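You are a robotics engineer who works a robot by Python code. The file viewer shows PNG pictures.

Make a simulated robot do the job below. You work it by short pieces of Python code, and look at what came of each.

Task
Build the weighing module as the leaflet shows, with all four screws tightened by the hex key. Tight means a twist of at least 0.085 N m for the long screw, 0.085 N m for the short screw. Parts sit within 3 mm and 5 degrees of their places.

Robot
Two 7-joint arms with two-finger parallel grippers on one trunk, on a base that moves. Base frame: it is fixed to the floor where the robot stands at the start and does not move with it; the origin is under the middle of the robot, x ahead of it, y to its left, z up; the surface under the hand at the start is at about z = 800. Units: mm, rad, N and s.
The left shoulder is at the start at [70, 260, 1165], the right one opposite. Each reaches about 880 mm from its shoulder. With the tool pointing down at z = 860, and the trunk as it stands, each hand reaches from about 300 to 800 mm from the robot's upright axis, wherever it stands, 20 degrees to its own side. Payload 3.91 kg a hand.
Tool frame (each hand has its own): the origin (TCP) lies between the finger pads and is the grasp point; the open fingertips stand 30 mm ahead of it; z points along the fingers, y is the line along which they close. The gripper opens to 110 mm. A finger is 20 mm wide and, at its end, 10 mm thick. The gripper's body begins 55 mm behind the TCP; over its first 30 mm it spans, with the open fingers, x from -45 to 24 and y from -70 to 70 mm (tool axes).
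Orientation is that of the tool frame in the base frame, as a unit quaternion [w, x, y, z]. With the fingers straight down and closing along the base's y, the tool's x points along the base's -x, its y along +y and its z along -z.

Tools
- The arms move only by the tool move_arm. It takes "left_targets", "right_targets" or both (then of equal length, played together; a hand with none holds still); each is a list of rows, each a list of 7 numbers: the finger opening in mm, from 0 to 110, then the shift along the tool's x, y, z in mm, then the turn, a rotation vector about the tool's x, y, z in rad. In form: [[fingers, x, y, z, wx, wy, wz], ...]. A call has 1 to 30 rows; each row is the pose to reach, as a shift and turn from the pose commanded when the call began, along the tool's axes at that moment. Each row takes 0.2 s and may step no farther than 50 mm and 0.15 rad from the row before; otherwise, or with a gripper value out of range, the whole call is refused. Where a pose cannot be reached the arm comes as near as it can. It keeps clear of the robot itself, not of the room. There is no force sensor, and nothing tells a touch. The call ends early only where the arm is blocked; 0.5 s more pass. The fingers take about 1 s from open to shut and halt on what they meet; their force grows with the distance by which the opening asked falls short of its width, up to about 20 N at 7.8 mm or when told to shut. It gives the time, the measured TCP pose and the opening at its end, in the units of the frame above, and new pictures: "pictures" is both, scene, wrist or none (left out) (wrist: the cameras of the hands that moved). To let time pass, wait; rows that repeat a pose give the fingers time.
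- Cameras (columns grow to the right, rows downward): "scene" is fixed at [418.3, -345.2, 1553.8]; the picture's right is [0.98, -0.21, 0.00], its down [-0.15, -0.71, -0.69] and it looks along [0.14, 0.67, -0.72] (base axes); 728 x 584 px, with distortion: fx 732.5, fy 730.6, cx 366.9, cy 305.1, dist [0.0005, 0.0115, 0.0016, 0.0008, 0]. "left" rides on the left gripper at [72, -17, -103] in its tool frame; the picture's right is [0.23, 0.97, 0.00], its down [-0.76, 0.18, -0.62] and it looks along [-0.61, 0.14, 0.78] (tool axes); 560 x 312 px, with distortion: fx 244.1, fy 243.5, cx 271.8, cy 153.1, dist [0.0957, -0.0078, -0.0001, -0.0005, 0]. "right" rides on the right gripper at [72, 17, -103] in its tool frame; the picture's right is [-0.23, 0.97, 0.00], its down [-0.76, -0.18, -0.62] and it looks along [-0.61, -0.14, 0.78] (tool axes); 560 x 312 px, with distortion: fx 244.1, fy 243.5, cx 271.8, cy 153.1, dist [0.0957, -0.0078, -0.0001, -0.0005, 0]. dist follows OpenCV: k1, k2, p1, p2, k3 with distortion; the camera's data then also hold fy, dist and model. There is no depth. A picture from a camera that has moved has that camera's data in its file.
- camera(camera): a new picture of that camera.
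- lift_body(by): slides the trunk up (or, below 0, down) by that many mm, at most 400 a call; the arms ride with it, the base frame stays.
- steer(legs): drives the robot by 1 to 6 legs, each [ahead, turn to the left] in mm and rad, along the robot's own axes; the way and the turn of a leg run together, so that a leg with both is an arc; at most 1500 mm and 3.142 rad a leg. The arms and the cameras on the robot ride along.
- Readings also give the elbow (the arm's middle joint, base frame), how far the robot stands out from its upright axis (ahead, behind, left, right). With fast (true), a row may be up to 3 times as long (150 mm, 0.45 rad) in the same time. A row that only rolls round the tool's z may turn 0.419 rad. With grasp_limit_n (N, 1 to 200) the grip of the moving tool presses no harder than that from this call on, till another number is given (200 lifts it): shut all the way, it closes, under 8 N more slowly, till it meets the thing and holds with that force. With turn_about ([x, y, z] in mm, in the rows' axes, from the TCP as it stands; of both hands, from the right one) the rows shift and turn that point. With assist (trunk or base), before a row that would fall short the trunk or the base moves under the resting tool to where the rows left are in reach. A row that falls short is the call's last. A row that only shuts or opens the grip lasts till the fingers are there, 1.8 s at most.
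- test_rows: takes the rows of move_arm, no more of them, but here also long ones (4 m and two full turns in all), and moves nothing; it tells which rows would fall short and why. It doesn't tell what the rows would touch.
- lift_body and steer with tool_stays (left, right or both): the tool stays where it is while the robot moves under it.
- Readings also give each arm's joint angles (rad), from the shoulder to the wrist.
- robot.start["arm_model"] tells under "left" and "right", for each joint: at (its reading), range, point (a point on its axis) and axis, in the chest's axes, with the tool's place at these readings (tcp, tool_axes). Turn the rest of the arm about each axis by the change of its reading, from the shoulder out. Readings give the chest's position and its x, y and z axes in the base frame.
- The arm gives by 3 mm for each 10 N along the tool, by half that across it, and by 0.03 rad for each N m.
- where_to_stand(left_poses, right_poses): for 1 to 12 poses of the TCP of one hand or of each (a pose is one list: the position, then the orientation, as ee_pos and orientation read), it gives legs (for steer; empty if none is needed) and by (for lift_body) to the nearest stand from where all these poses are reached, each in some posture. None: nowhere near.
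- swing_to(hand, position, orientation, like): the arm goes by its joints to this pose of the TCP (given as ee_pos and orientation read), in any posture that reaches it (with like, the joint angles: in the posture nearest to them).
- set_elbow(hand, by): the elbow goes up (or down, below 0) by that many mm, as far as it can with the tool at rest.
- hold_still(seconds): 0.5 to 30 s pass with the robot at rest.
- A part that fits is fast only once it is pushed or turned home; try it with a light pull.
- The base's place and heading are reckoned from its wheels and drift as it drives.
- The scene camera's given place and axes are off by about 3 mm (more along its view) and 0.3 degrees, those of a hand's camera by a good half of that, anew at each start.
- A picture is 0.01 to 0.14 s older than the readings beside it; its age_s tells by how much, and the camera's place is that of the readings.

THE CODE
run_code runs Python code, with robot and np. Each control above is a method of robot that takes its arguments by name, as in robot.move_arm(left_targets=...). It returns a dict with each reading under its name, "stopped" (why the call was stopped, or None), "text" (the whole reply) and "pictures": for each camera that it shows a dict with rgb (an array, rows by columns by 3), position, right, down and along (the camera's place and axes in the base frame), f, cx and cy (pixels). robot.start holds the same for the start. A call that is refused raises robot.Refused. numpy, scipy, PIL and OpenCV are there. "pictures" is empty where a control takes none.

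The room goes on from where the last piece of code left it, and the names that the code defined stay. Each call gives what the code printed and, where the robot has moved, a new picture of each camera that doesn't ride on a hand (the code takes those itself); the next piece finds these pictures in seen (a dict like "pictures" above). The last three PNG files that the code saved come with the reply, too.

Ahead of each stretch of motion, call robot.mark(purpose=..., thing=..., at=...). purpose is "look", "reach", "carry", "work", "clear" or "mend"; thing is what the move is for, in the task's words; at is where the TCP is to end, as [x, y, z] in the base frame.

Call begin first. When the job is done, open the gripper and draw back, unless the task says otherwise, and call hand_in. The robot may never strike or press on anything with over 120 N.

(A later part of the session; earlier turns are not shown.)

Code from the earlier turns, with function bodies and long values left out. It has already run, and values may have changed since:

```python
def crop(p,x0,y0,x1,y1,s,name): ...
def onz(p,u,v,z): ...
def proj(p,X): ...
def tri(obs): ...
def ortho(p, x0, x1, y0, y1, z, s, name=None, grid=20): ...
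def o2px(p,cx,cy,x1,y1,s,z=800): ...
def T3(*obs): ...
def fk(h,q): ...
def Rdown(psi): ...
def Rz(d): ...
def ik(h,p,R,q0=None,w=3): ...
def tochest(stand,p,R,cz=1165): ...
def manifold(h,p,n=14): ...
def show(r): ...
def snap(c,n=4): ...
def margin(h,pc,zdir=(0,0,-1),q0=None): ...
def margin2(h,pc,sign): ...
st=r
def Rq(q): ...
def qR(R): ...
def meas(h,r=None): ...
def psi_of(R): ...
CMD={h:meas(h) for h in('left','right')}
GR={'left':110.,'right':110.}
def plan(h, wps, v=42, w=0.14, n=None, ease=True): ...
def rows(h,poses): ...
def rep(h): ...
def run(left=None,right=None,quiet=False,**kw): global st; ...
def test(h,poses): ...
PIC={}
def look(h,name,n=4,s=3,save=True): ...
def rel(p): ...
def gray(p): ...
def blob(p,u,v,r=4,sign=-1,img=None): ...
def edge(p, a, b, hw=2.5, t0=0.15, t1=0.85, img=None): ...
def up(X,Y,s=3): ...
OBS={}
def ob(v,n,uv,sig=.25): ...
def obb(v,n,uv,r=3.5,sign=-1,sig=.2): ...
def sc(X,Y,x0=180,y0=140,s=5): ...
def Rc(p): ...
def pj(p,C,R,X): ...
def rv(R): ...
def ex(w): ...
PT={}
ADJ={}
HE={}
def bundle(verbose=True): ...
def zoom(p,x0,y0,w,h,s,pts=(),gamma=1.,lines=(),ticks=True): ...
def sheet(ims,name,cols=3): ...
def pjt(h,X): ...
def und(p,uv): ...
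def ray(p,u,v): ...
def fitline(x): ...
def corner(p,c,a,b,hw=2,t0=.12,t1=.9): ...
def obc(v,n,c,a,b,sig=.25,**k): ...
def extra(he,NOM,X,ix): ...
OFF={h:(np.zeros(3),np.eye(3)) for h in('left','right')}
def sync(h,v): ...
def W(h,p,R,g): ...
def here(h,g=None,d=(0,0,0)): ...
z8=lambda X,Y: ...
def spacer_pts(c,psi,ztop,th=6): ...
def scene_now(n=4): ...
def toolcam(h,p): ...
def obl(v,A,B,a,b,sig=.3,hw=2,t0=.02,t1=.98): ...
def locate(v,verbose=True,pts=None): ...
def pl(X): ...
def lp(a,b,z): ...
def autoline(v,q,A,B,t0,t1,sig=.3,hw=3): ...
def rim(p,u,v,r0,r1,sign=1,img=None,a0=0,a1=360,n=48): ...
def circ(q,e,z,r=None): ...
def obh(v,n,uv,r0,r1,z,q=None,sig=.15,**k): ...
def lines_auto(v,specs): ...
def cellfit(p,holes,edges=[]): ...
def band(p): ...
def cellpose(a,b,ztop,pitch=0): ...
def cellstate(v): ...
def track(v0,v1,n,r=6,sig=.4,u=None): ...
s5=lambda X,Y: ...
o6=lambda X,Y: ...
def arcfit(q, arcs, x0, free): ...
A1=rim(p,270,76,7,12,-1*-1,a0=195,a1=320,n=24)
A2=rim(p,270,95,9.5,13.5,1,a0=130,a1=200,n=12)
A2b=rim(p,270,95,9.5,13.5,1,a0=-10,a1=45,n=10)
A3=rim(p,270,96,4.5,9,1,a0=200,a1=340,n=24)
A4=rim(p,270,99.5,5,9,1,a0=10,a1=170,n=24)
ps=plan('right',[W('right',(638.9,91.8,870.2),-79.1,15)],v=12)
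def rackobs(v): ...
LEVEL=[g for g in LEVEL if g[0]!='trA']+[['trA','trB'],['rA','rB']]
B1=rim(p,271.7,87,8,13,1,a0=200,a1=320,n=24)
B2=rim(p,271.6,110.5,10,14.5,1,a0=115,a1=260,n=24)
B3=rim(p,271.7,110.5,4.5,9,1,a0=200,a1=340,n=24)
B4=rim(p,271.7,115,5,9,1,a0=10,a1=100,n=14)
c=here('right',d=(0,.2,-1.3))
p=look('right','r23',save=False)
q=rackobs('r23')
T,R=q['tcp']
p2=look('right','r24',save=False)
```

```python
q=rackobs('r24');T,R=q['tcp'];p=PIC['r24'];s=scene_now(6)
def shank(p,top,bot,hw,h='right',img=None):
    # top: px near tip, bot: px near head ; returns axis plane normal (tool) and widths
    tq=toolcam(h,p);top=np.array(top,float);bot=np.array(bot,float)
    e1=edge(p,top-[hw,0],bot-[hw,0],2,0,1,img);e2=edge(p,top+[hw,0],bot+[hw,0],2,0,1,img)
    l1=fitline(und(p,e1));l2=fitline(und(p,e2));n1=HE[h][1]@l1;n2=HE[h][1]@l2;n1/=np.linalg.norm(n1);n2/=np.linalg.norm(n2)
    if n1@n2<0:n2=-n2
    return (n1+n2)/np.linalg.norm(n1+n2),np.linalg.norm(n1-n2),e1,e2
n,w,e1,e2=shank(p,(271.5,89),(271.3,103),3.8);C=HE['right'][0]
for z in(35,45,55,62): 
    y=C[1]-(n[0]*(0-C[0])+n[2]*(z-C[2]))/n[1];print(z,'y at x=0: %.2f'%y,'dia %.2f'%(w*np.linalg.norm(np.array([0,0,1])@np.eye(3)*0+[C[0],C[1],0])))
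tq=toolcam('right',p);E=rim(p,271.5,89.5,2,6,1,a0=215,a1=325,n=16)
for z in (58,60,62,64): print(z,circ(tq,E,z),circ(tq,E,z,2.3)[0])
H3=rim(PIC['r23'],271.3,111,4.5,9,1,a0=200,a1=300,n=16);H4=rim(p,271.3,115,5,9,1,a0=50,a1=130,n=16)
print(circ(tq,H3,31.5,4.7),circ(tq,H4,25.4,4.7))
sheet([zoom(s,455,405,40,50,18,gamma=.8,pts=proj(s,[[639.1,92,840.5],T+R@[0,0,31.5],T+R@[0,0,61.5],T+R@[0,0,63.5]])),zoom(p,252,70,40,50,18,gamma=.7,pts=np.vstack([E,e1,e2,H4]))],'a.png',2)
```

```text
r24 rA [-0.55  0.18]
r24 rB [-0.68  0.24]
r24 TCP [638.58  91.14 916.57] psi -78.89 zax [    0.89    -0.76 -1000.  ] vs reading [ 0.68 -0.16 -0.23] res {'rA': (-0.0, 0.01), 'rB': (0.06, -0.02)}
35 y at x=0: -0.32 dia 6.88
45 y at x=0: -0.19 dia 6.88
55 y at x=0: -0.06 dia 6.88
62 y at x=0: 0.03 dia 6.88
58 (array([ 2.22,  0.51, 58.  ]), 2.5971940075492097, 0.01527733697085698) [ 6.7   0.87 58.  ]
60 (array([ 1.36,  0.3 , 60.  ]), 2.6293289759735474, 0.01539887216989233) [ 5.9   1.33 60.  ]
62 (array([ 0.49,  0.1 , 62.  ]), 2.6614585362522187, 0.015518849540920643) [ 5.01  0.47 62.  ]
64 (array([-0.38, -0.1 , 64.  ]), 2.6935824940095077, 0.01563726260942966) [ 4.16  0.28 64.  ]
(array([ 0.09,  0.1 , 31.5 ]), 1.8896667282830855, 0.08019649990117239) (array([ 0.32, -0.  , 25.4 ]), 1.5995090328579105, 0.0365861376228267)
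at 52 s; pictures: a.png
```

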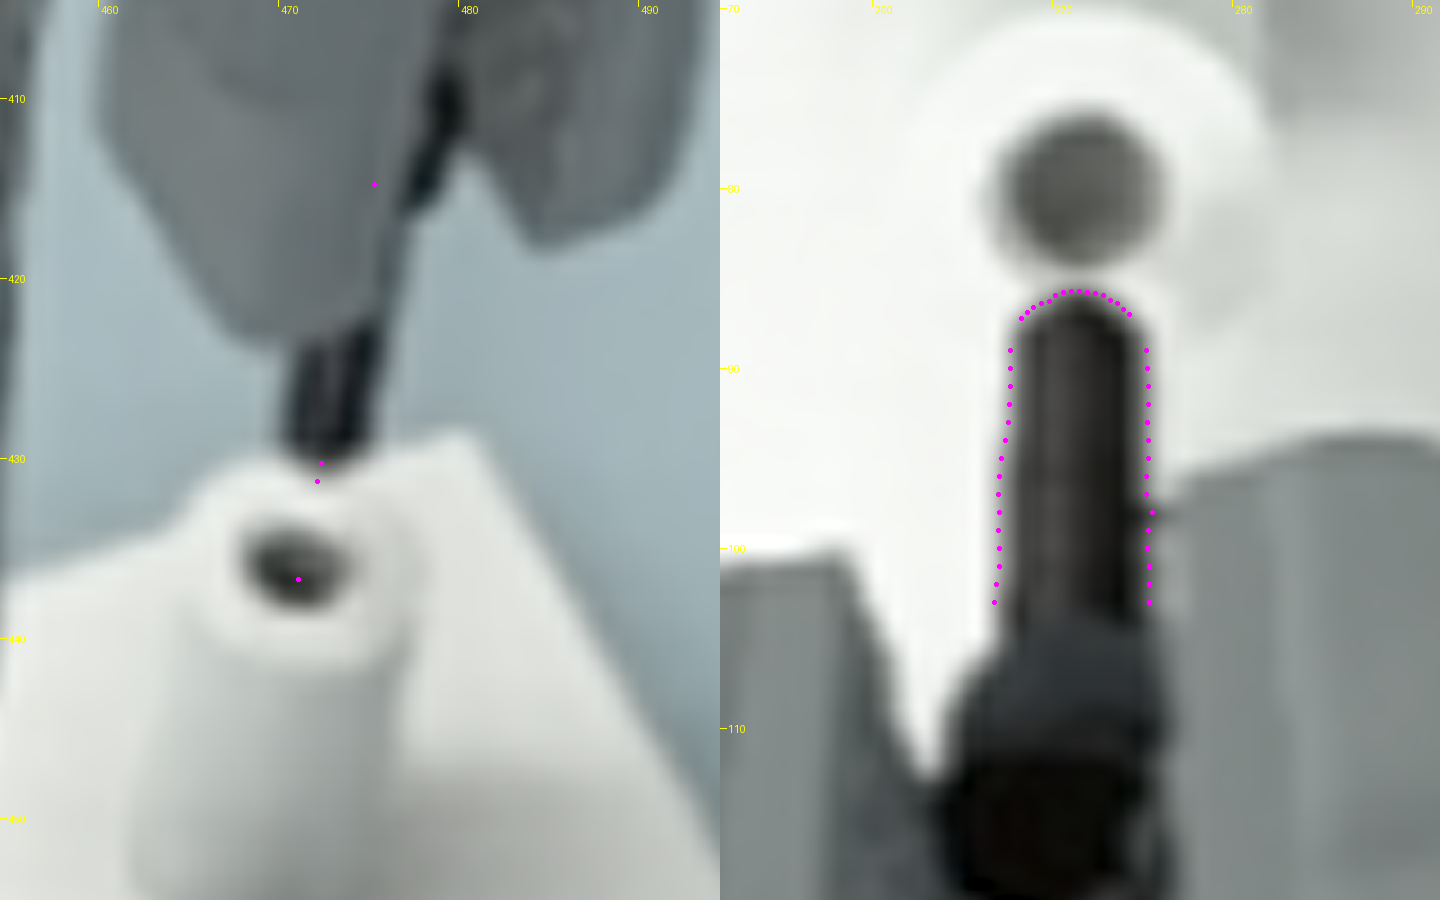

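```python
a_=(PT['plC']+PT['plD']-PT['plA']-PT['plB']);a_[2]=0;a_/=np.linalg.norm(a_);b_=np.array([-a_[1],a_[0],0]);O_=(PT['pk1']+PT['pk2'])/2
print(O_,np.degrees(np.arctan2(a_[1],a_[0])))
for n,(a,b,z) in dict(h1=(-8.95,-.2,845),h2=(9.05,-.1,845),h3=(88.1,.38,844.6),h4=(106.1,.44,844.5)).items(): PT[n]=lp(a,b,z)
OFF['right']=(np.array([.8,.3,0.]),ex([.002,.003,0]))
G=PT['h1']
ps=plan('right',[W('right',(560,250,935),-50,0),W('right',(G[0]+6,G[1]-16,936),8,0),W('right',(G[0],G[1],926),10.9,0),W('right',(G[0],G[1],911),10.9,0)],v=42)
print(len(ps));test('right',ps)
run(right=ps)
p=look('right','r25');zoom(p,225,50,100,80,14,gamma=.7).save('a.png')
```

```text
[411.58 603.62 817.02] -79.10742055066633
16
every row is in reach
right p [410.8 613.5 911.1] psi 10.9 z [    0.    -2. -1000.] g 9.0 | err [1.91 1.43 0.1 ] mrad [ 0.   2.8 -0.1] | q [ 1.91 -0.01 -2.03  1.76 -1.06  0.25 -2.55]
at 55 s; pictures: scene, r25.png, a.png
```

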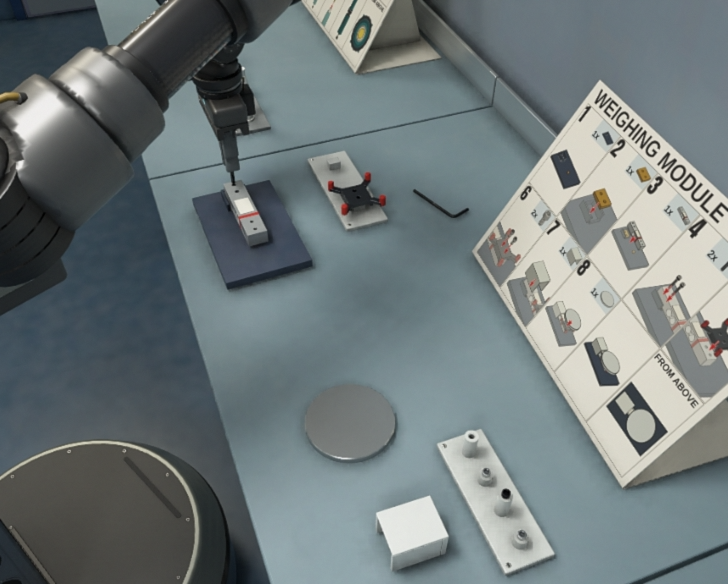

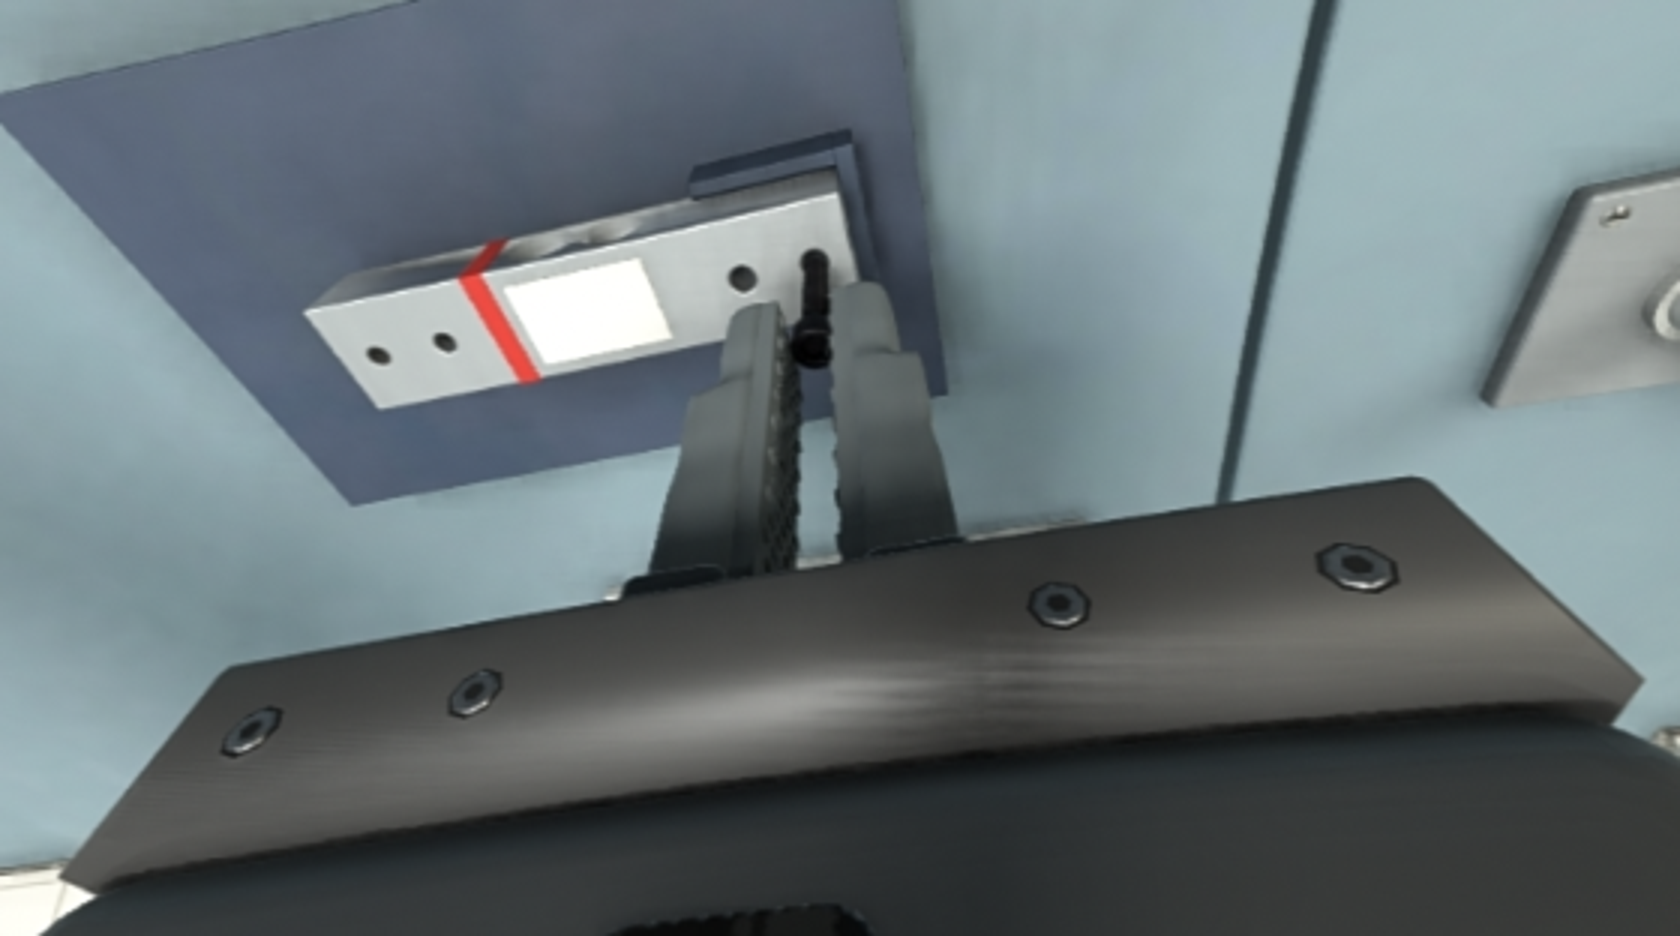

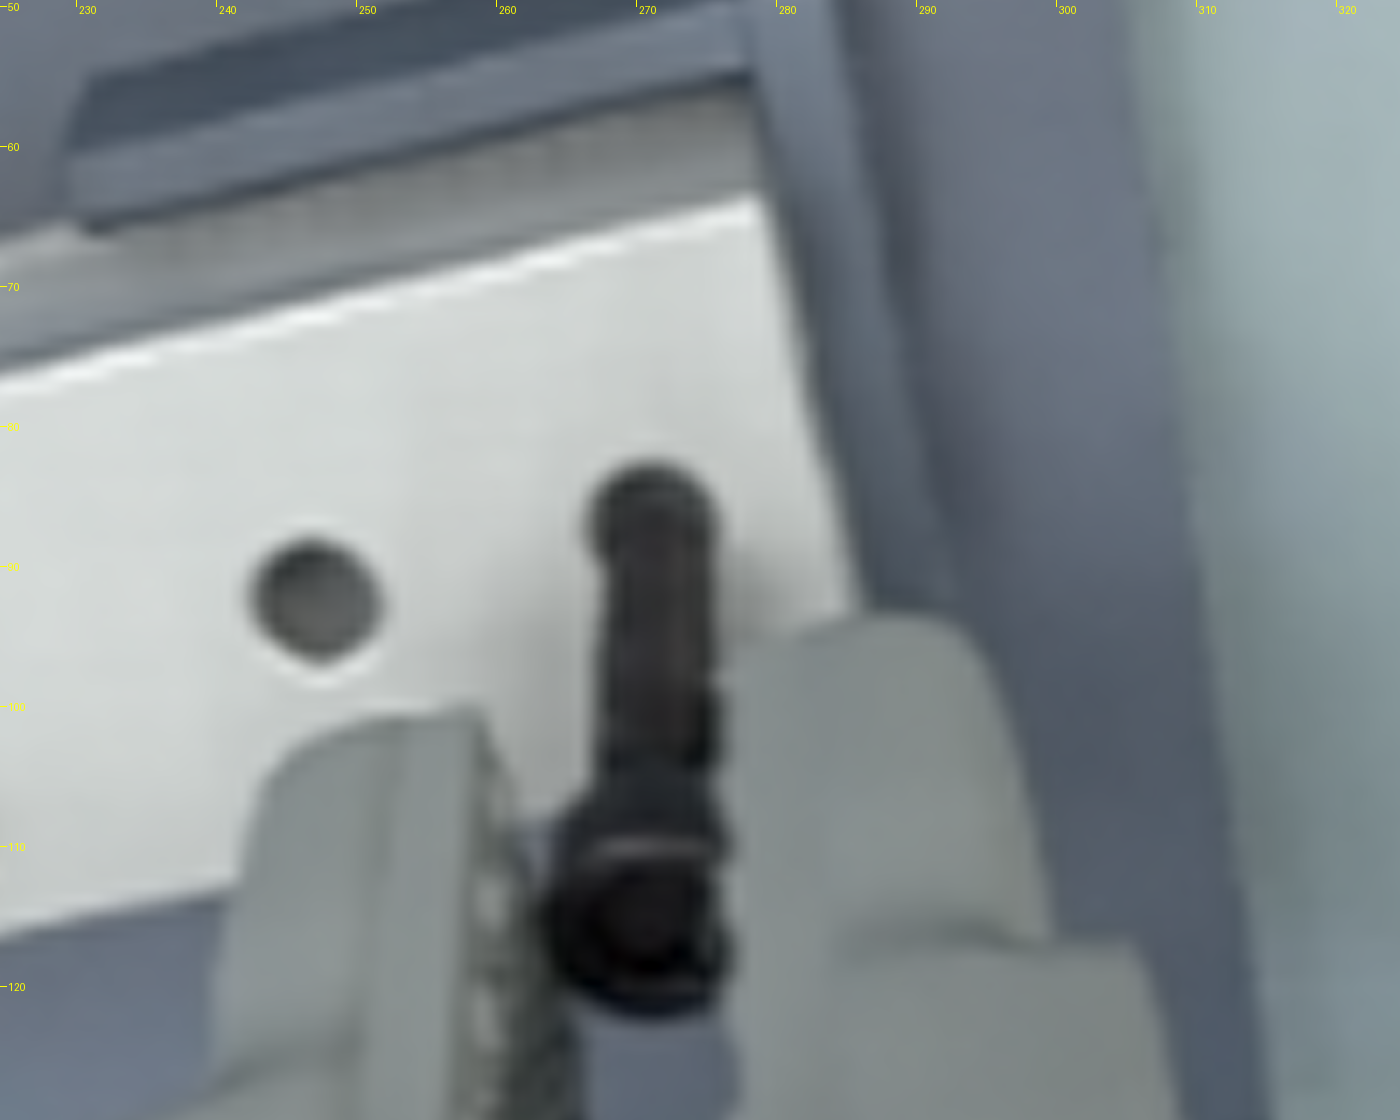

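```python
def cellobs(v,holes=('h1','h2','h3','h4'),corners=()):
    q=locate(v,False);f=lambda X:proj(q,X)[0]
    for n in holes:
        u=blob(PIC[v],*f(PT[n]),7 if n in('h1','h2') else 6);r=(3.6 if n in('h1','h2') else 2.7)*244/np.dot(PT[n]-q['position'],q['along'])
        obh(v,n,u,r*.55,r*1.6,PT[n][2],q)
    nb={'plA':('plB','plD'),'plB':('plA','plC'),'plC':('plB','plD'),'plD':('plA','plC')}
    for n,l1,l2 in corners:
        e=[PT[n]+(PT[m]-PT[n])/np.linalg.norm(PT[m]-PT[n])*l for m,l in zip(nb[n],(l1,l2))]
        obc(v,n,f(PT[n]),f(e[0]),f(e[1]),hw=3,sig=.35)
    return locate(v)
q=cellobs('r25',('h2','h3','h4'),[('plC',60,60)]);T,R=q['tcp']
c=circ(q,rim(p,271.1,87,3,6.5,1,a0=165,a1=370,n=24),845);print('h1 seen',pl(c[0]),c[1:])
print('tip',pl(T+R@[.4,.1,62]),'head',pl(T+R@[.2,0,31]))
s=scene_now(6);zoom(s,215,160,40,45,22,gamma=.8,pts=proj(s,[PT['h1'],PT['h2'],T+R@[0,0,31.5],T+R@[0,0,62]])).save('a.png')
```

```text
r25 h2 [247.12  92.49] dia 6.75 fit 0.05
r25 h3 [147.88 113.7 ] dia 5.27 fit 0.04
r25 h4 [125.82 118.16] dia 5.12 fit 0.05
r25 plC [ 0.43 -0.22]
r25 TCP [410.29 612.63 910.64] psi 10.85 zax [   -1.17    -0.84 -1000.  ] vs reading [-0.51 -0.87 -0.46] res {'h2': (0.07, 0.1), 'h3': (-0.11, -0.04), 'h4': (-0.04, -0.15), 'plC': (0.46, 0.6)}
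h1 seen [ -8.95  -0.26 845.  ] (3.415071319634479, 0.02520145449406086)
tip [ -9.15  -0.05 848.64] head [ -9.07   0.19 879.64]
at 55 s; pictures: a.png
```

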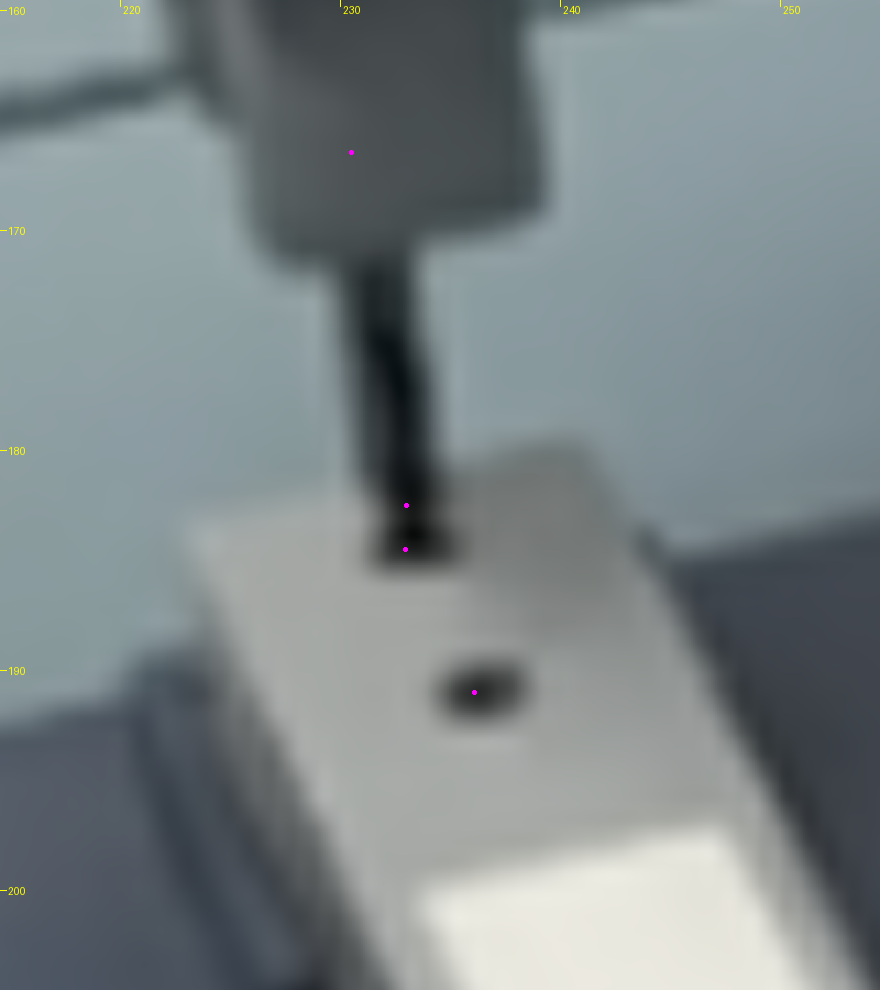

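```python
run(right=plan('right',[here('right',d=a_*.15+[0,0,-10])],v=4))
p=look('right','r26',save=False);q=cellobs('r26',('h2','h3','h4'),[('plC',60,60)]);T,R=q['tcp']
print('tip',pl(T+R@[.6,.1,62]),'head',pl(T+R@[.2,0,31]))
zoom(p,235,65,70,65,14,gamma=.7).save('a.png')
```

```text
right p [410.3 612.3 901.1] psi 10.9 z [   -2.    -2. -1000.] g 9.0 | err [1.38 0.38 0.1 ] mrad [-0.2  4.8 -0.1] | q [ 1.89 -0.01 -2.04  1.76 -1.05  0.23 -2.55]
r26 h2 [246.3   98.52] dia 6.65 fit 0.09
r26 h3 [143.29 120.4 ] dia 5.22 fit 0.03
r26 h4 [120.39 124.91] dia 5.25 fit 0.05
r26 plC [ 0.05 -0.53]
r26 TCP [409.91 612.55 901.37] psi 10.82 zax [   -0.56    -1.62 -1000.  ] vs reading [-0.39  0.25  0.27] res {'h2': (0.11, 0.25), 'h3': (-0.11, -0.12), 'h4': (-0.05, -0.15), 'plC': (0.45, 0.59)}
tip [ -9.1   -0.61 839.37] head [ -9.04  -0.18 870.37]
at 57 s; pictures: scene, a.png
```

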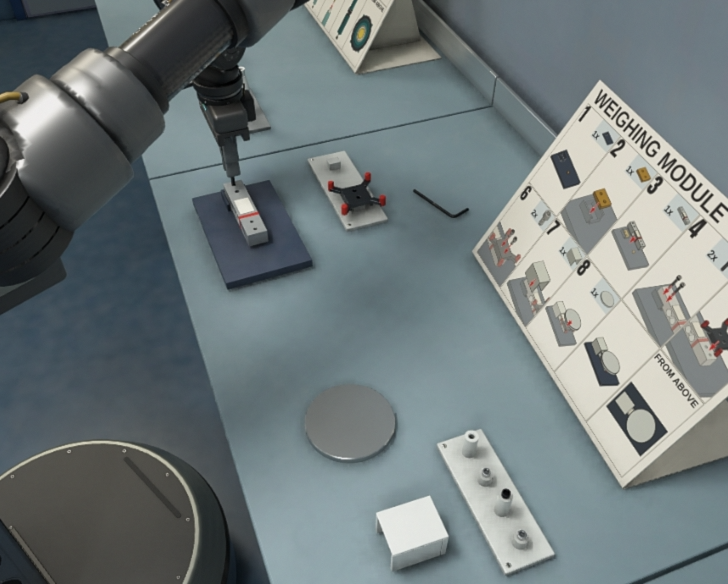

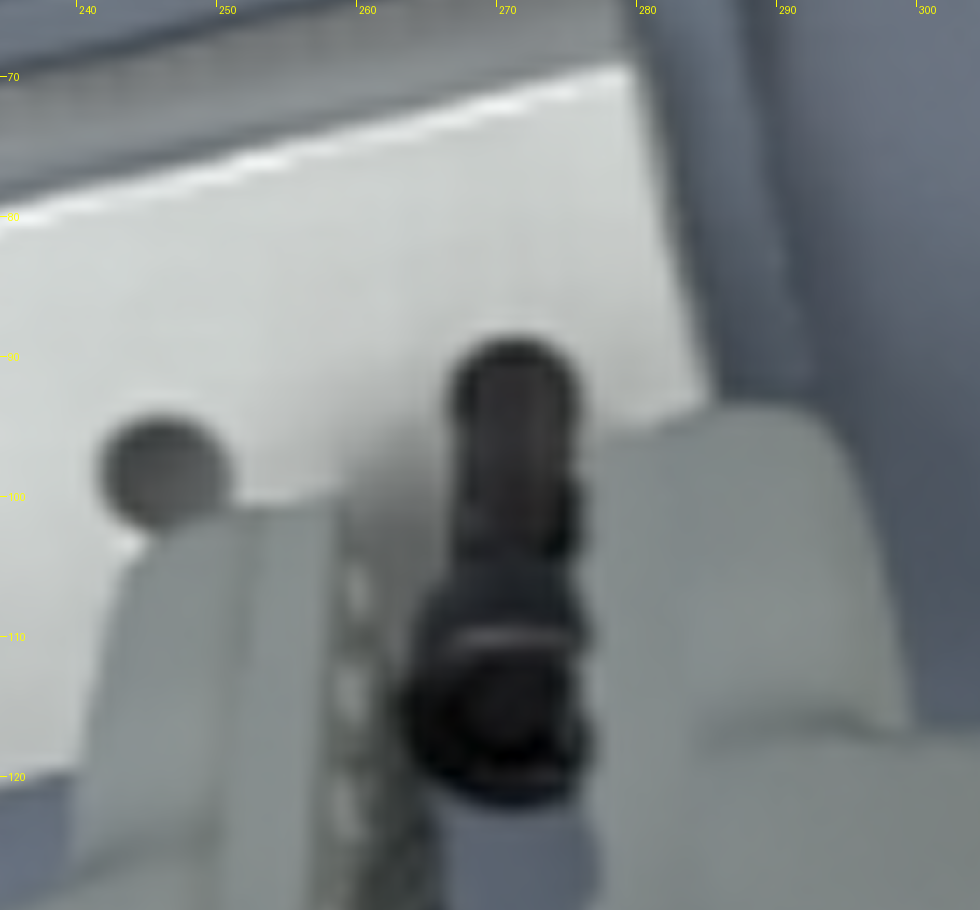

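```python
run(right=plan('right',[here('right',d=b_*.4+a_*.1+[0,0,-23])],v=6))
p=look('right','r27',save=False);q=cellobs('r27',('h3','h4'),[('plC',60,60)]);T,R=q['tcp']
print('tip',pl(T+R@[.6,.1,62]),'head',pl(T+R@[.2,0,31.5]))
s=scene_now(6)
sheet([zoom(p,235,75,70,60,13,gamma=.7),zoom(s,215,160,40,40,20,gamma=.8,pts=proj(s,[PT['h1'],PT['h2'],T+R@[0,0,31.5]]))],'a.png',2)
```

```text
right p [410.9 612.9 880.9] psi 10.8 z [    0.    -2. -1000.] g 8.9 | err [1.57 1.   2.9 ] mrad [ 0.   2.8 -2. ] | q [ 1.85 -0.02 -2.06  1.74 -1.04  0.19 -2.56]
r27 h3 [130.28 136.83] dia 5.34 fit 0.05
r27 h4 [105.01 141.71] dia 5.26 fit 0.06
r27 plC [-0.03  0.11]
r27 TCP [409.79 612.36 880.09] psi 10.82 zax [    0.7     -1.34 -1000.  ] vs reading [-1.11 -0.54 -0.81] res {'h3': (-0.06, -0.02), 'h4': (-0.02, -0.1), 'plC': (0.74, 0.74)}
tip [ -8.93  -0.68 818.09] head [ -8.88  -0.29 848.59]
at 58 s; pictures: scene, a.png
```

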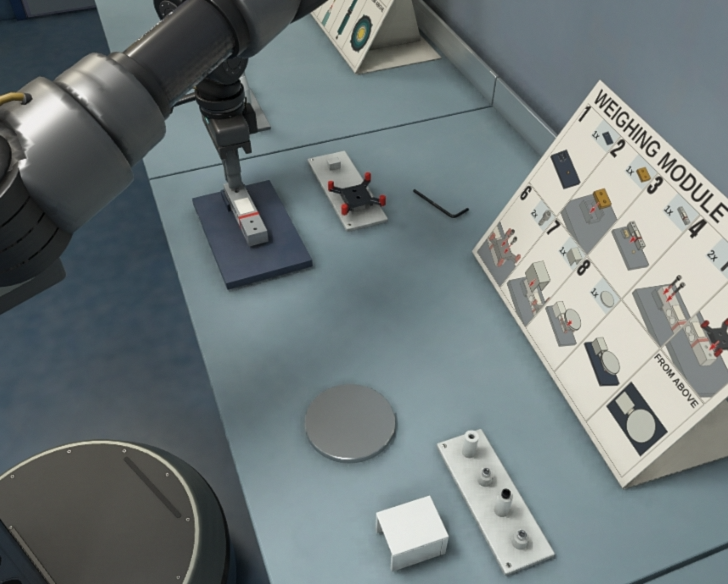

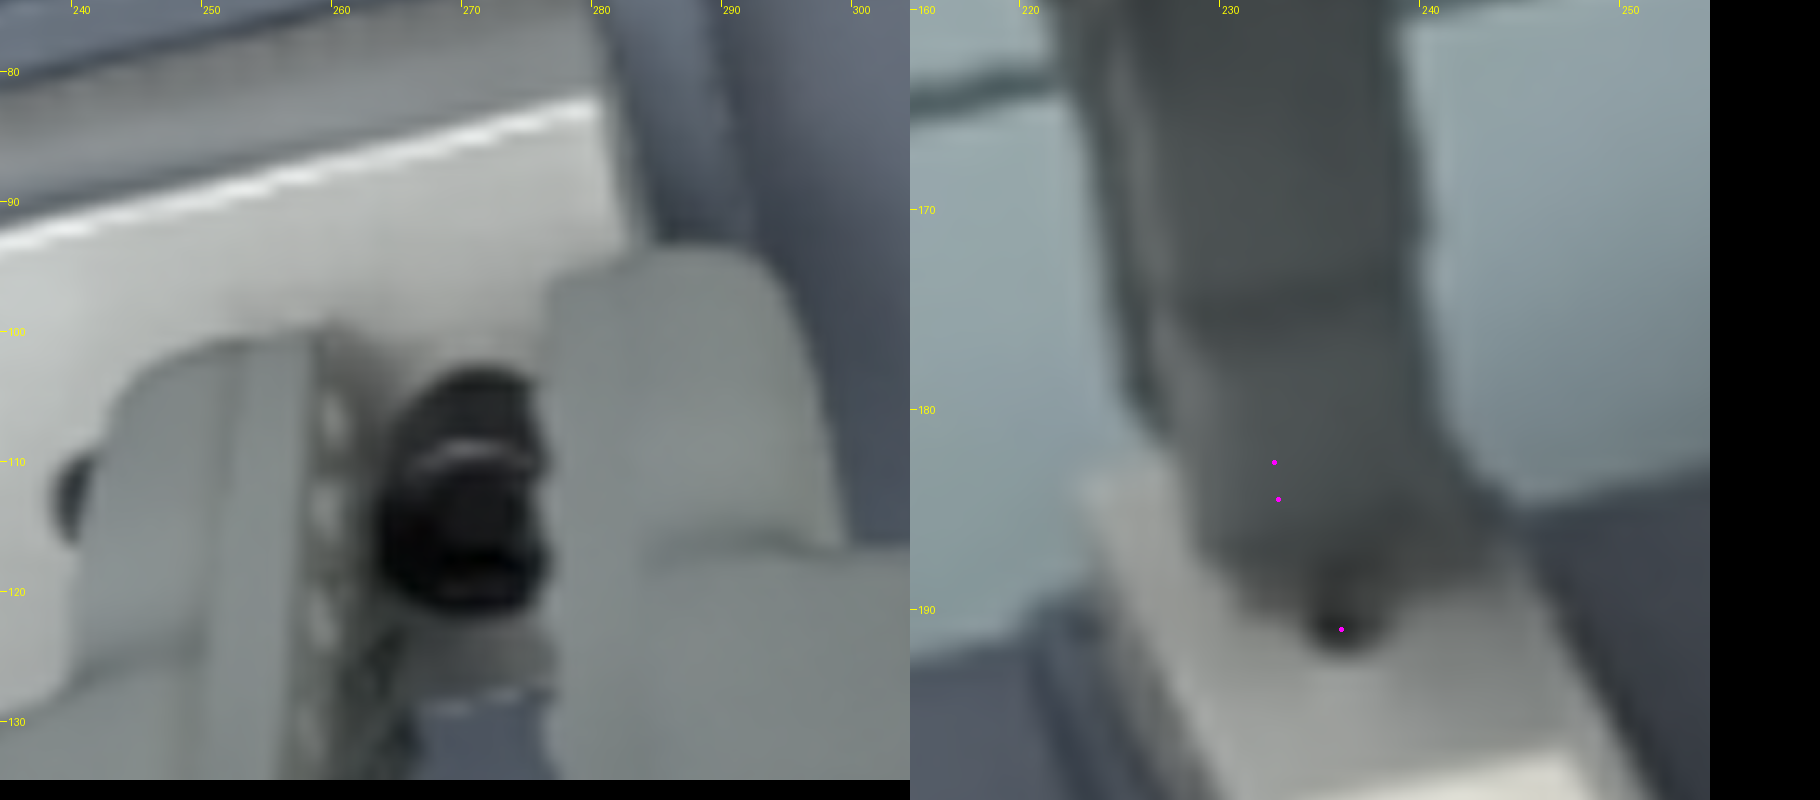

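```python
def rollposes(h,ang,dz=0,about=(0,0,0),g=None,step=.40,start=None,ease=True):
    p0,R0=(CMD[h] if start is None else start[:2]);n=int(np.ceil(abs(ang)/step+(.8 if ease else 0)));wt=np.ones(n)
    if ease and n>2: wt[0]=.6;wt[-1]=.6
    ts=np.cumsum(wt)/wt.sum();ab=np.array(about,float);out=[]
    for t in ts:
        R=R0@ex([0,0,ang*t]);out.append((p0+R0@ab-R@ab+R0[:,2]*dz*t,R,GR[h] if g is None else g))
    return out
def rows(h,poses):
    p0,R0=CMD[h];out=[];prev=np.zeros(3)
    for p,R,g in poses:
        w=rv(R0.T@R);n=np.linalg.norm(w)
        if n>1e-9:
            c=[w/n*(n+2*np.pi*k) for k in(-1,0,1)];w=min(c,key=lambda x:np.linalg.norm(x-prev))
        prev=w;out.append([float(g)]+[float(x) for x in np.r_[R0.T@(p-p0),w]])
    return out
for dz,abt in((0,(0,0,0)),(1,(0,0,0)),(1,(.5,0,0))):
    try: test('right',rollposes('right',5.35,dz,abt))
    except Exception as e: print(dz,abt,e)
robot.mark(purpose='work',thing='long screw',at=[410,612,879])
run(right=rollposes('right',5.35))
p=look('right','r28');zoom(p,235,75,70,60,13,gamma=.7).save('a.png')
```

```text
every row is in reach
every row is in reach
every row is in reach
right p [409.6 612.4 879. ] psi 64.4 z [   -2.    -1. -1000.] g 8.9 | err [0.27 0.5  1.  ] mrad [0.9 4.7 1. ] | q [ 1.72  0.03 -1.87  1.71 -1.26  0.11  2.72]
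at 62 s; pictures: scene, r28.png, a.png
```

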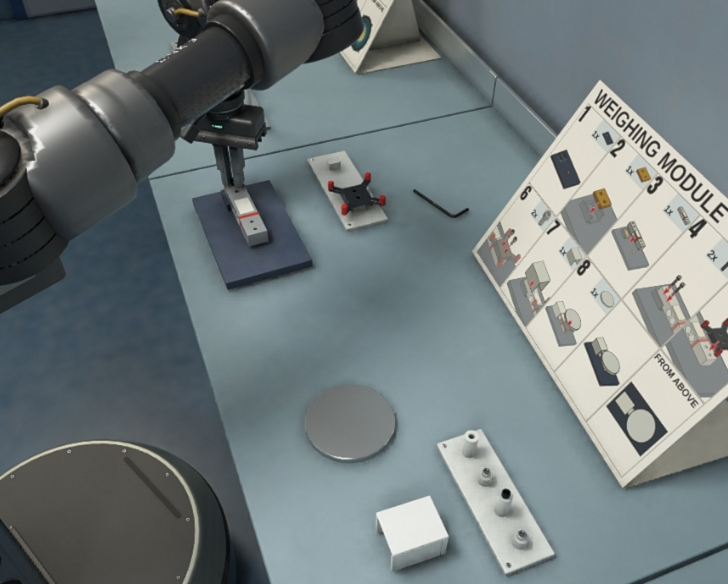

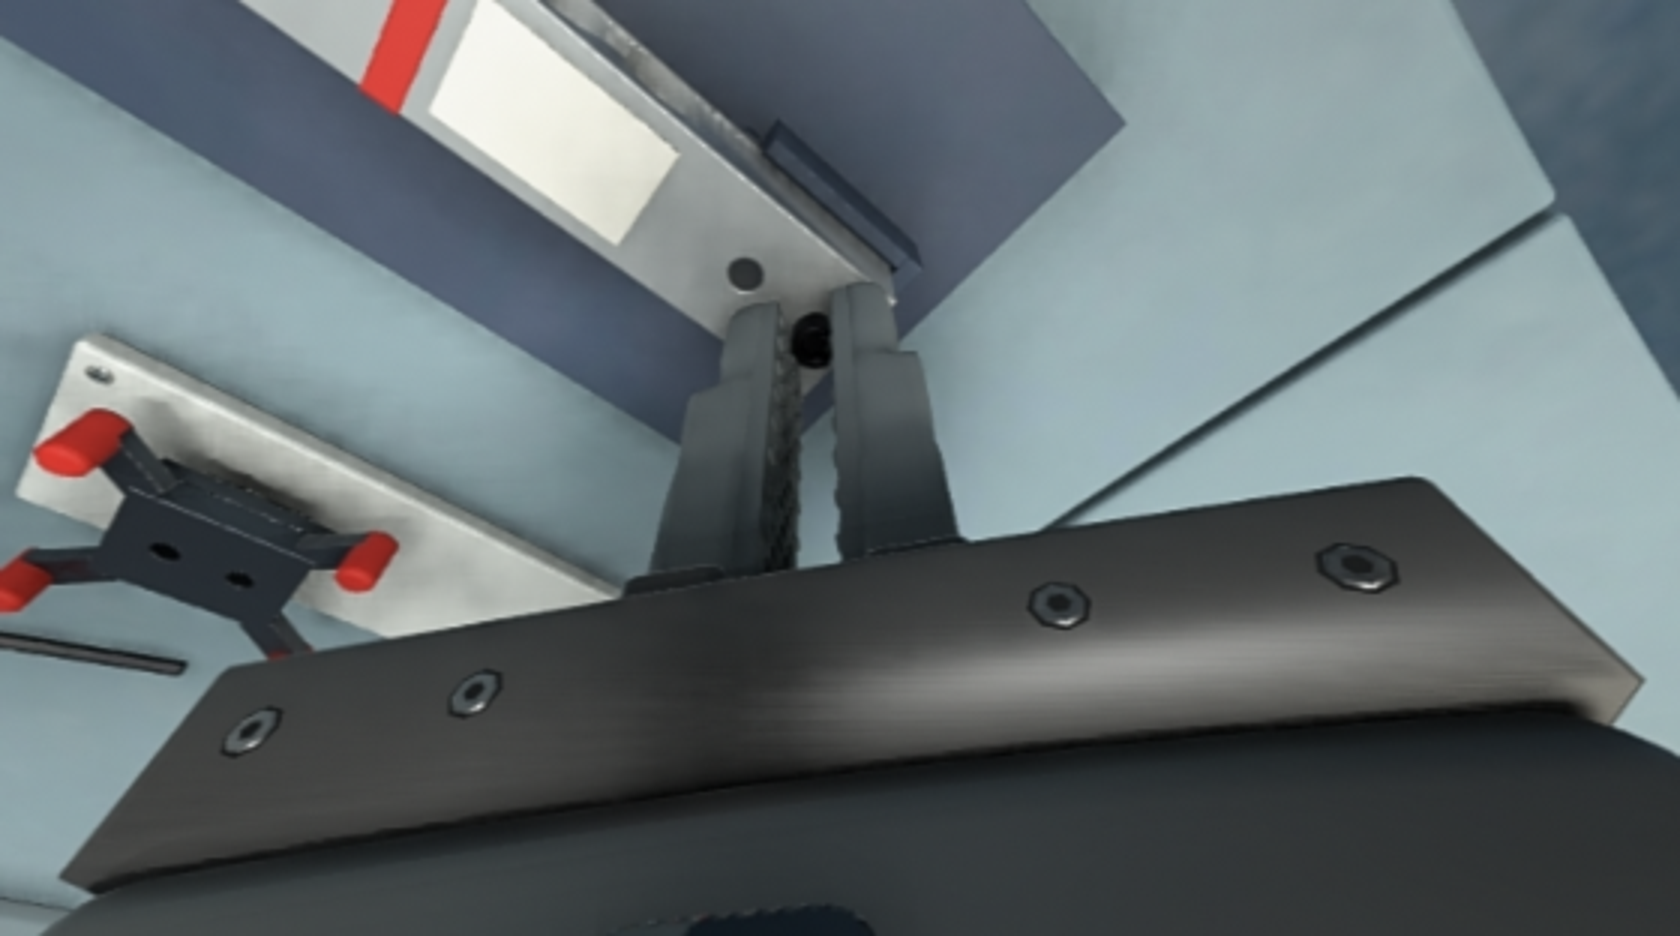

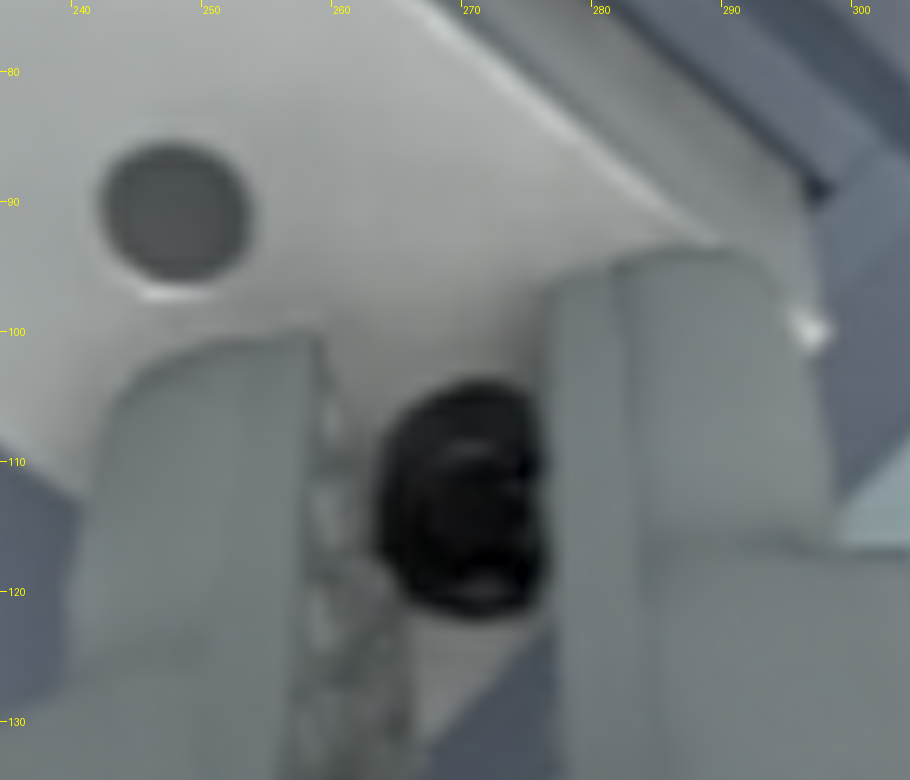

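```python
obb('r28','sp1',up(238,579),6.5,sig=.5);obb('r28','sp2',up(163,551),7,sig=.5)
q=locate('r28',False);autoline('r28',q,'plB','plC',.12,.6)
q=cellobs('r28',('h2',),[('plA',50,30)]);T,R=q['tcp']
print('head',pl(T+R@[.2,0,31.5]))
for v in('r27','r28'): print(PIC[v]['position'][2],PIC[v]['tcp'][0][2])
```

```text
r28 h2 [248.1  91. ] dia 6.97 fit 0.03
r28 plA [0.87 0.34]
r28 TCP [409.91 612.65 879.22] psi 64.46 zax [   -1.21    -1.63 -1000.  ] vs reading [0.31 0.25 0.22] res {'sp1': (0.13, 0.17), 'sp2': (0.28, 0.07), 'h2': (0.07, -0.13), 'plA': (-0.39, 0.15), 'L0': (0.18, 0.18), 'L1': (0.18, 0.21)}
head [ -8.98  -0.1  847.72]
983.0 880.9
983.8 879.0
at 62 s; pictures: none, as the robot has not moved
```

```python
robot.mark(purpose='clear',thing='long screw',at=[412,607,905])
ps=[here('right',22)];GR['right']=22
robot.mark(purpose='reach',thing='long screw',at=[652,14,871])
OFF['right']=(np.array([.8,.8,0.5]),ex([-.002,.002,0]))
X=np.array([639.1,92.05,0])+(PT['L2']-PT['L1'])/np.linalg.norm(PT['L2']-PT['L1'])*79.3;print(X)
ps+=plan('right',[W('right',(413,606,905),62,22),W('right',(575,200,925),30,22),W('right',(X[0]-3,X[1]+7,908),11,22),W('right',(X[0],X[1],892),10,22)])
print(len(ps));test('right',ps)
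run(right=ps)
p=look('right','r29');zoom(p,235,55,75,70,13,gamma=.6).save('a.png')
```

```text
[652.36  13.87  -0.05]
19
right hand would fall short: row 16, 17, 18, 19 (row 16: joint 3, 5 at its end (1 is at the shoulder); short by 30.0 mm and 0.052 rad; another posture of the arm reaches the last pose; with assist the robot looks for a place from which the rows are in reach)
right p [612.6 111.5 921.8] psi 21.8 z [    0.    -2. -1000.] g 21.9 | err [-38.96  98.43  30.3 ] mrad [ -4.2   1.6 205.7] | q [ 2.49  1.41 -2.54  2.03 -1.46  0.09  2.34]
at 66 s; pictures: scene, r29.png, a.png
```

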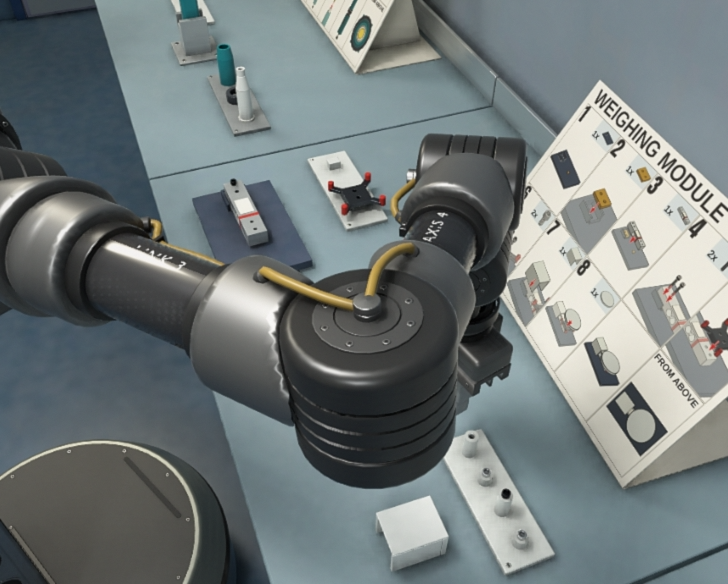

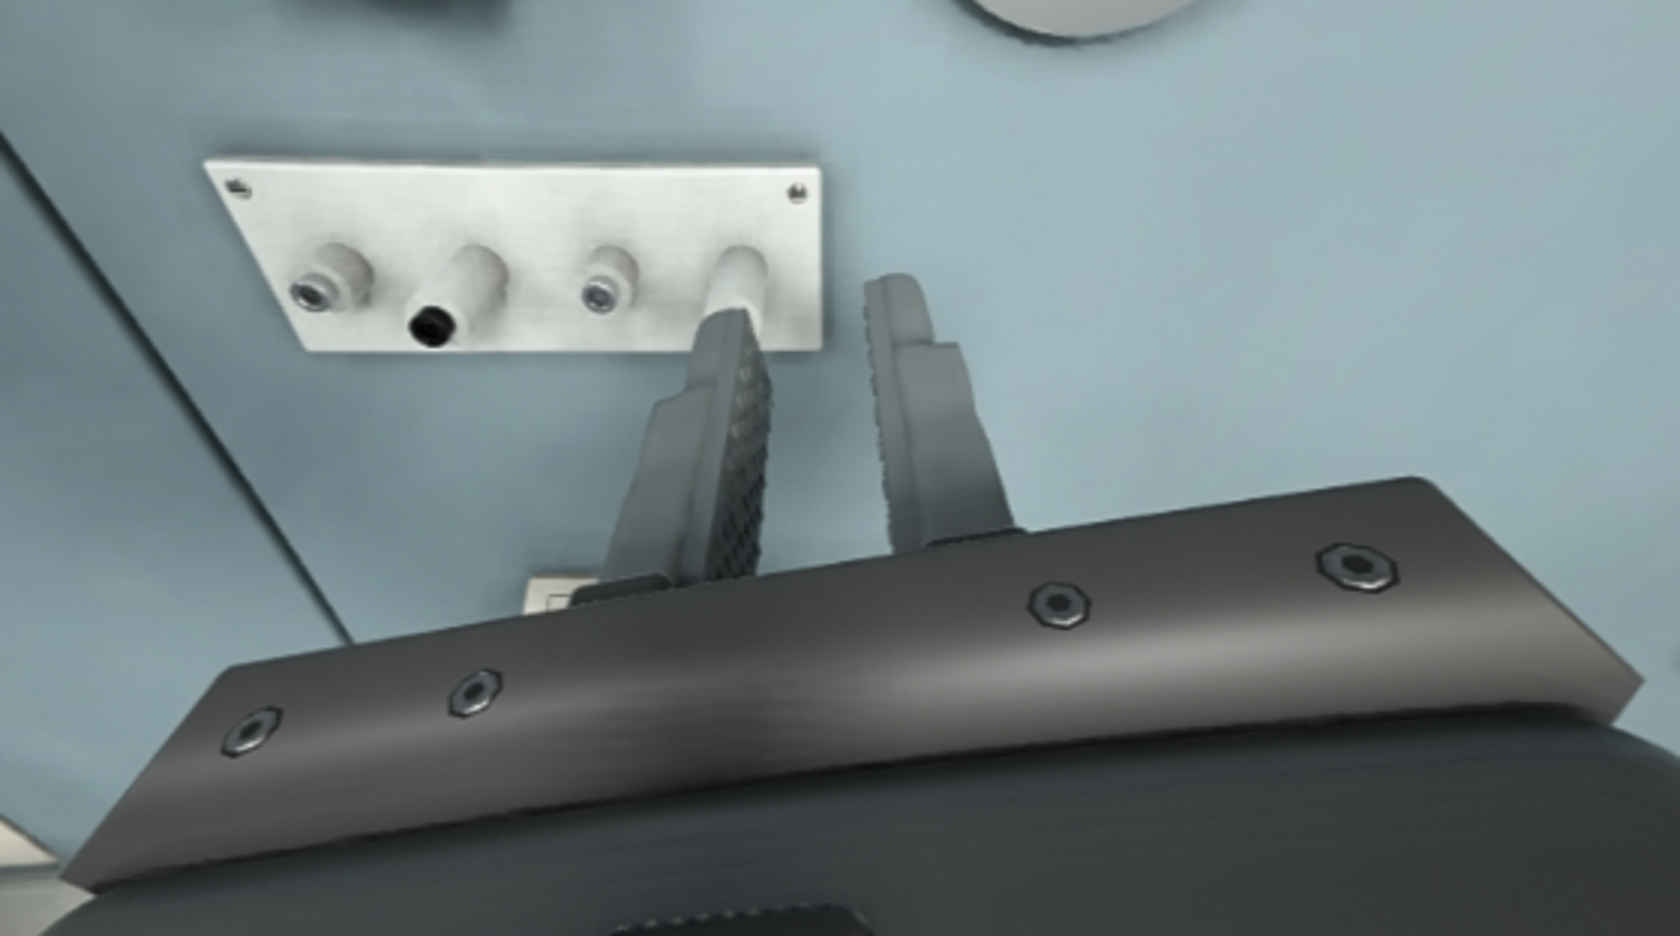

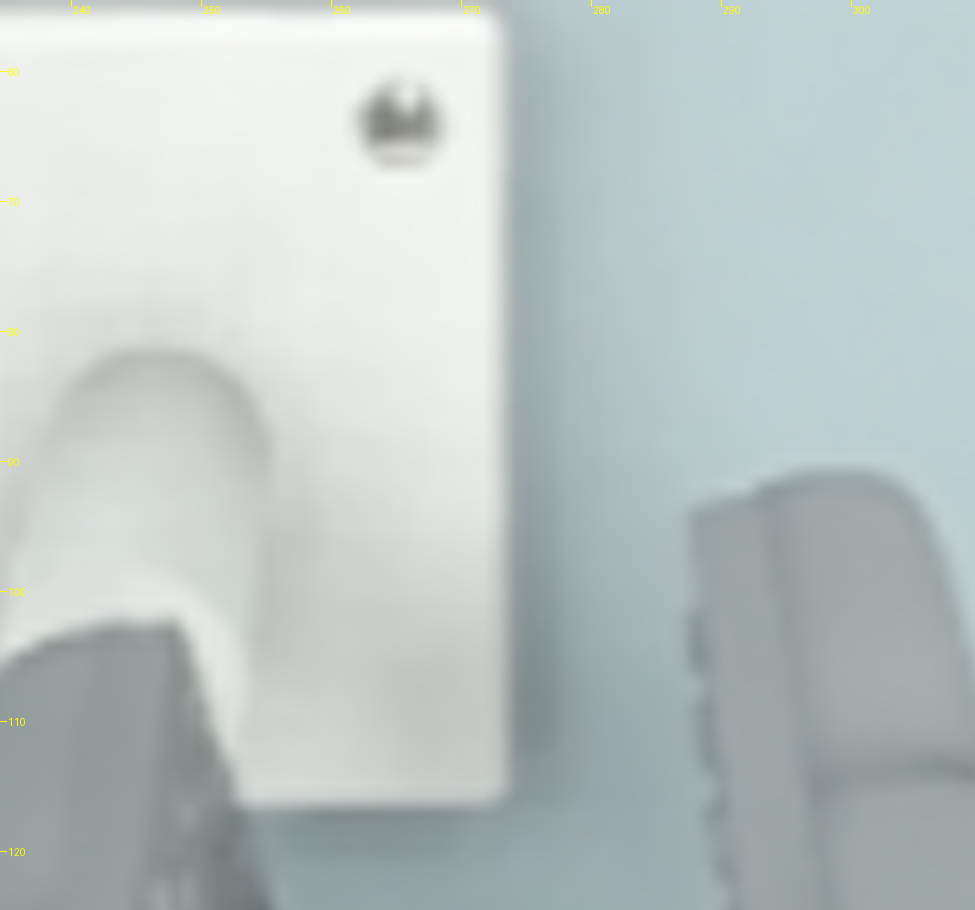

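```python
print(st['text'][:1500])
for i in(13,14,15): print(ps[i][0],psi_of(ps[i][1]))
```

```text
time: 65.6
left_ee_pos: [57.7, 993.0, 1112.0]
left_orientation: [0.0, -0.294, 0.956, 0.001]
left_gripper_width: 110.1
left_joint angles: [-0.187, 2.292, 0.216, 1.97, -1.225, 0.628, 2.234]
left_elbow: [-168.3, 890.9, 1410.5]
right_ee_pos: [612.6, 111.5, 921.8]
right_orientation: [0.0, -0.189, 0.982, -0.001]
right_gripper_width: 21.9
right_joint angles: [2.491, 1.412, -2.541, 2.026, -1.464, 0.087, 2.339]
right_elbow: [482.1, -81.7, 1210.8]
right hand out of reach, approached as far as the arm can: row 16 (row 16: joint 3, 5 at its end (1 is at the shoulder); short by 33.0 mm and 0.052 rad)
right joints allow a turn about the tool's z of: [0.524, -5.236]
trunk travel left (down, up): [-675.0, 265.0]
robot x, y, heading: [13.8, 361.4, 0.594]
stands out: [445.0, 284.0, 623.0, 705.0]
chest position: [13.9, 362.2, 1164.8]
chest axes: [[0.8271, 0.562, 0.0001], [-0.562, 0.8271, 0.0], [-0.0001, 0.0, 1.0]]
[588.35 164.66 924.11] 26.577010521579034
[605.68 122.67 922.55] 22.687934518621205
[622.66  81.8  919.48] 18.798859996849064
at 66 s; pictures: none, as the robot has not moved
```

```python
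m=meas('right');CMD['right']=(m[0]-OFF['right'][0],OFF['right'][1].T@m[1]);GR['right']=22
def tst(h,poses):
    t=robot.test_rows(**{h+'_targets':rows(h,poses)})['text'];return t
def run(left=None,right=None,quiet=False,check=True,**kw):
    global st
    a={}
    if left: a['left_targets']=rows('left',left)
    if right: a['right_targets']=rows('right',right)
    if check:
        t=robot.test_rows(**a)['text']
        if 'every row is in reach' not in t: raise RuntimeError(t)
    st=robot.move_arm(**a,**kw)
    for h,ps in(('left',left),('right',right)):
        if ps:
            CMD[h]=(ps[-1][0].copy(),ps[-1][1].copy());GR[h]=ps[-1][2]
            if not quiet: rep(h)
    for l in st['text'].split('\n'):
        if any(w in l for w in('reach','block','stop','back')): print('!!',l)
    if st['stopped']: print('STOPPED',st['stopped'])
    return st
for hh in(50,100,150,200):
    dz=np.array([0,0,-hh]);c=here('right',d=dz)
    for nm,seq in dict(L2=[((652,14,892),10),((652,14,871),10),((652,14,920),10),((575,200,935),40),((413,595,911),101)],S2=[((659,-25,852),10),((659,-25,890),10),((575,200,925),40),((430,500,900),101)],cover=[((545,0,850),10),((545,0,900),10),((500,250,925),40),((413,595,911),101)],pan=[((510,164,830),40),((510,164,900),40),((430,500,900),101)]).items():
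        print(hh,nm,tst('right',[c]+[W('right',np.array(p)+dz,a,22) for p,a in seq])[:230])
```

```text
50 L2 every row is in reach
50 S2 every row is in reach
50 cover every row is in reach
50 pan every row is in reach
100 L2 every row is in reach
100 S2 every row is in reach
100 cover every row is in reach
100 pan every row is in reach
150 L2 every row is in reach
150 S2 every row is in reach
150 cover every row is in reach
150 pan every row is in reach
200 L2 every row is in reach
200 S2 every row is in reach
200 cover every row is in reach
200 pan every row is in reach
at 66 s; pictures: scene
```

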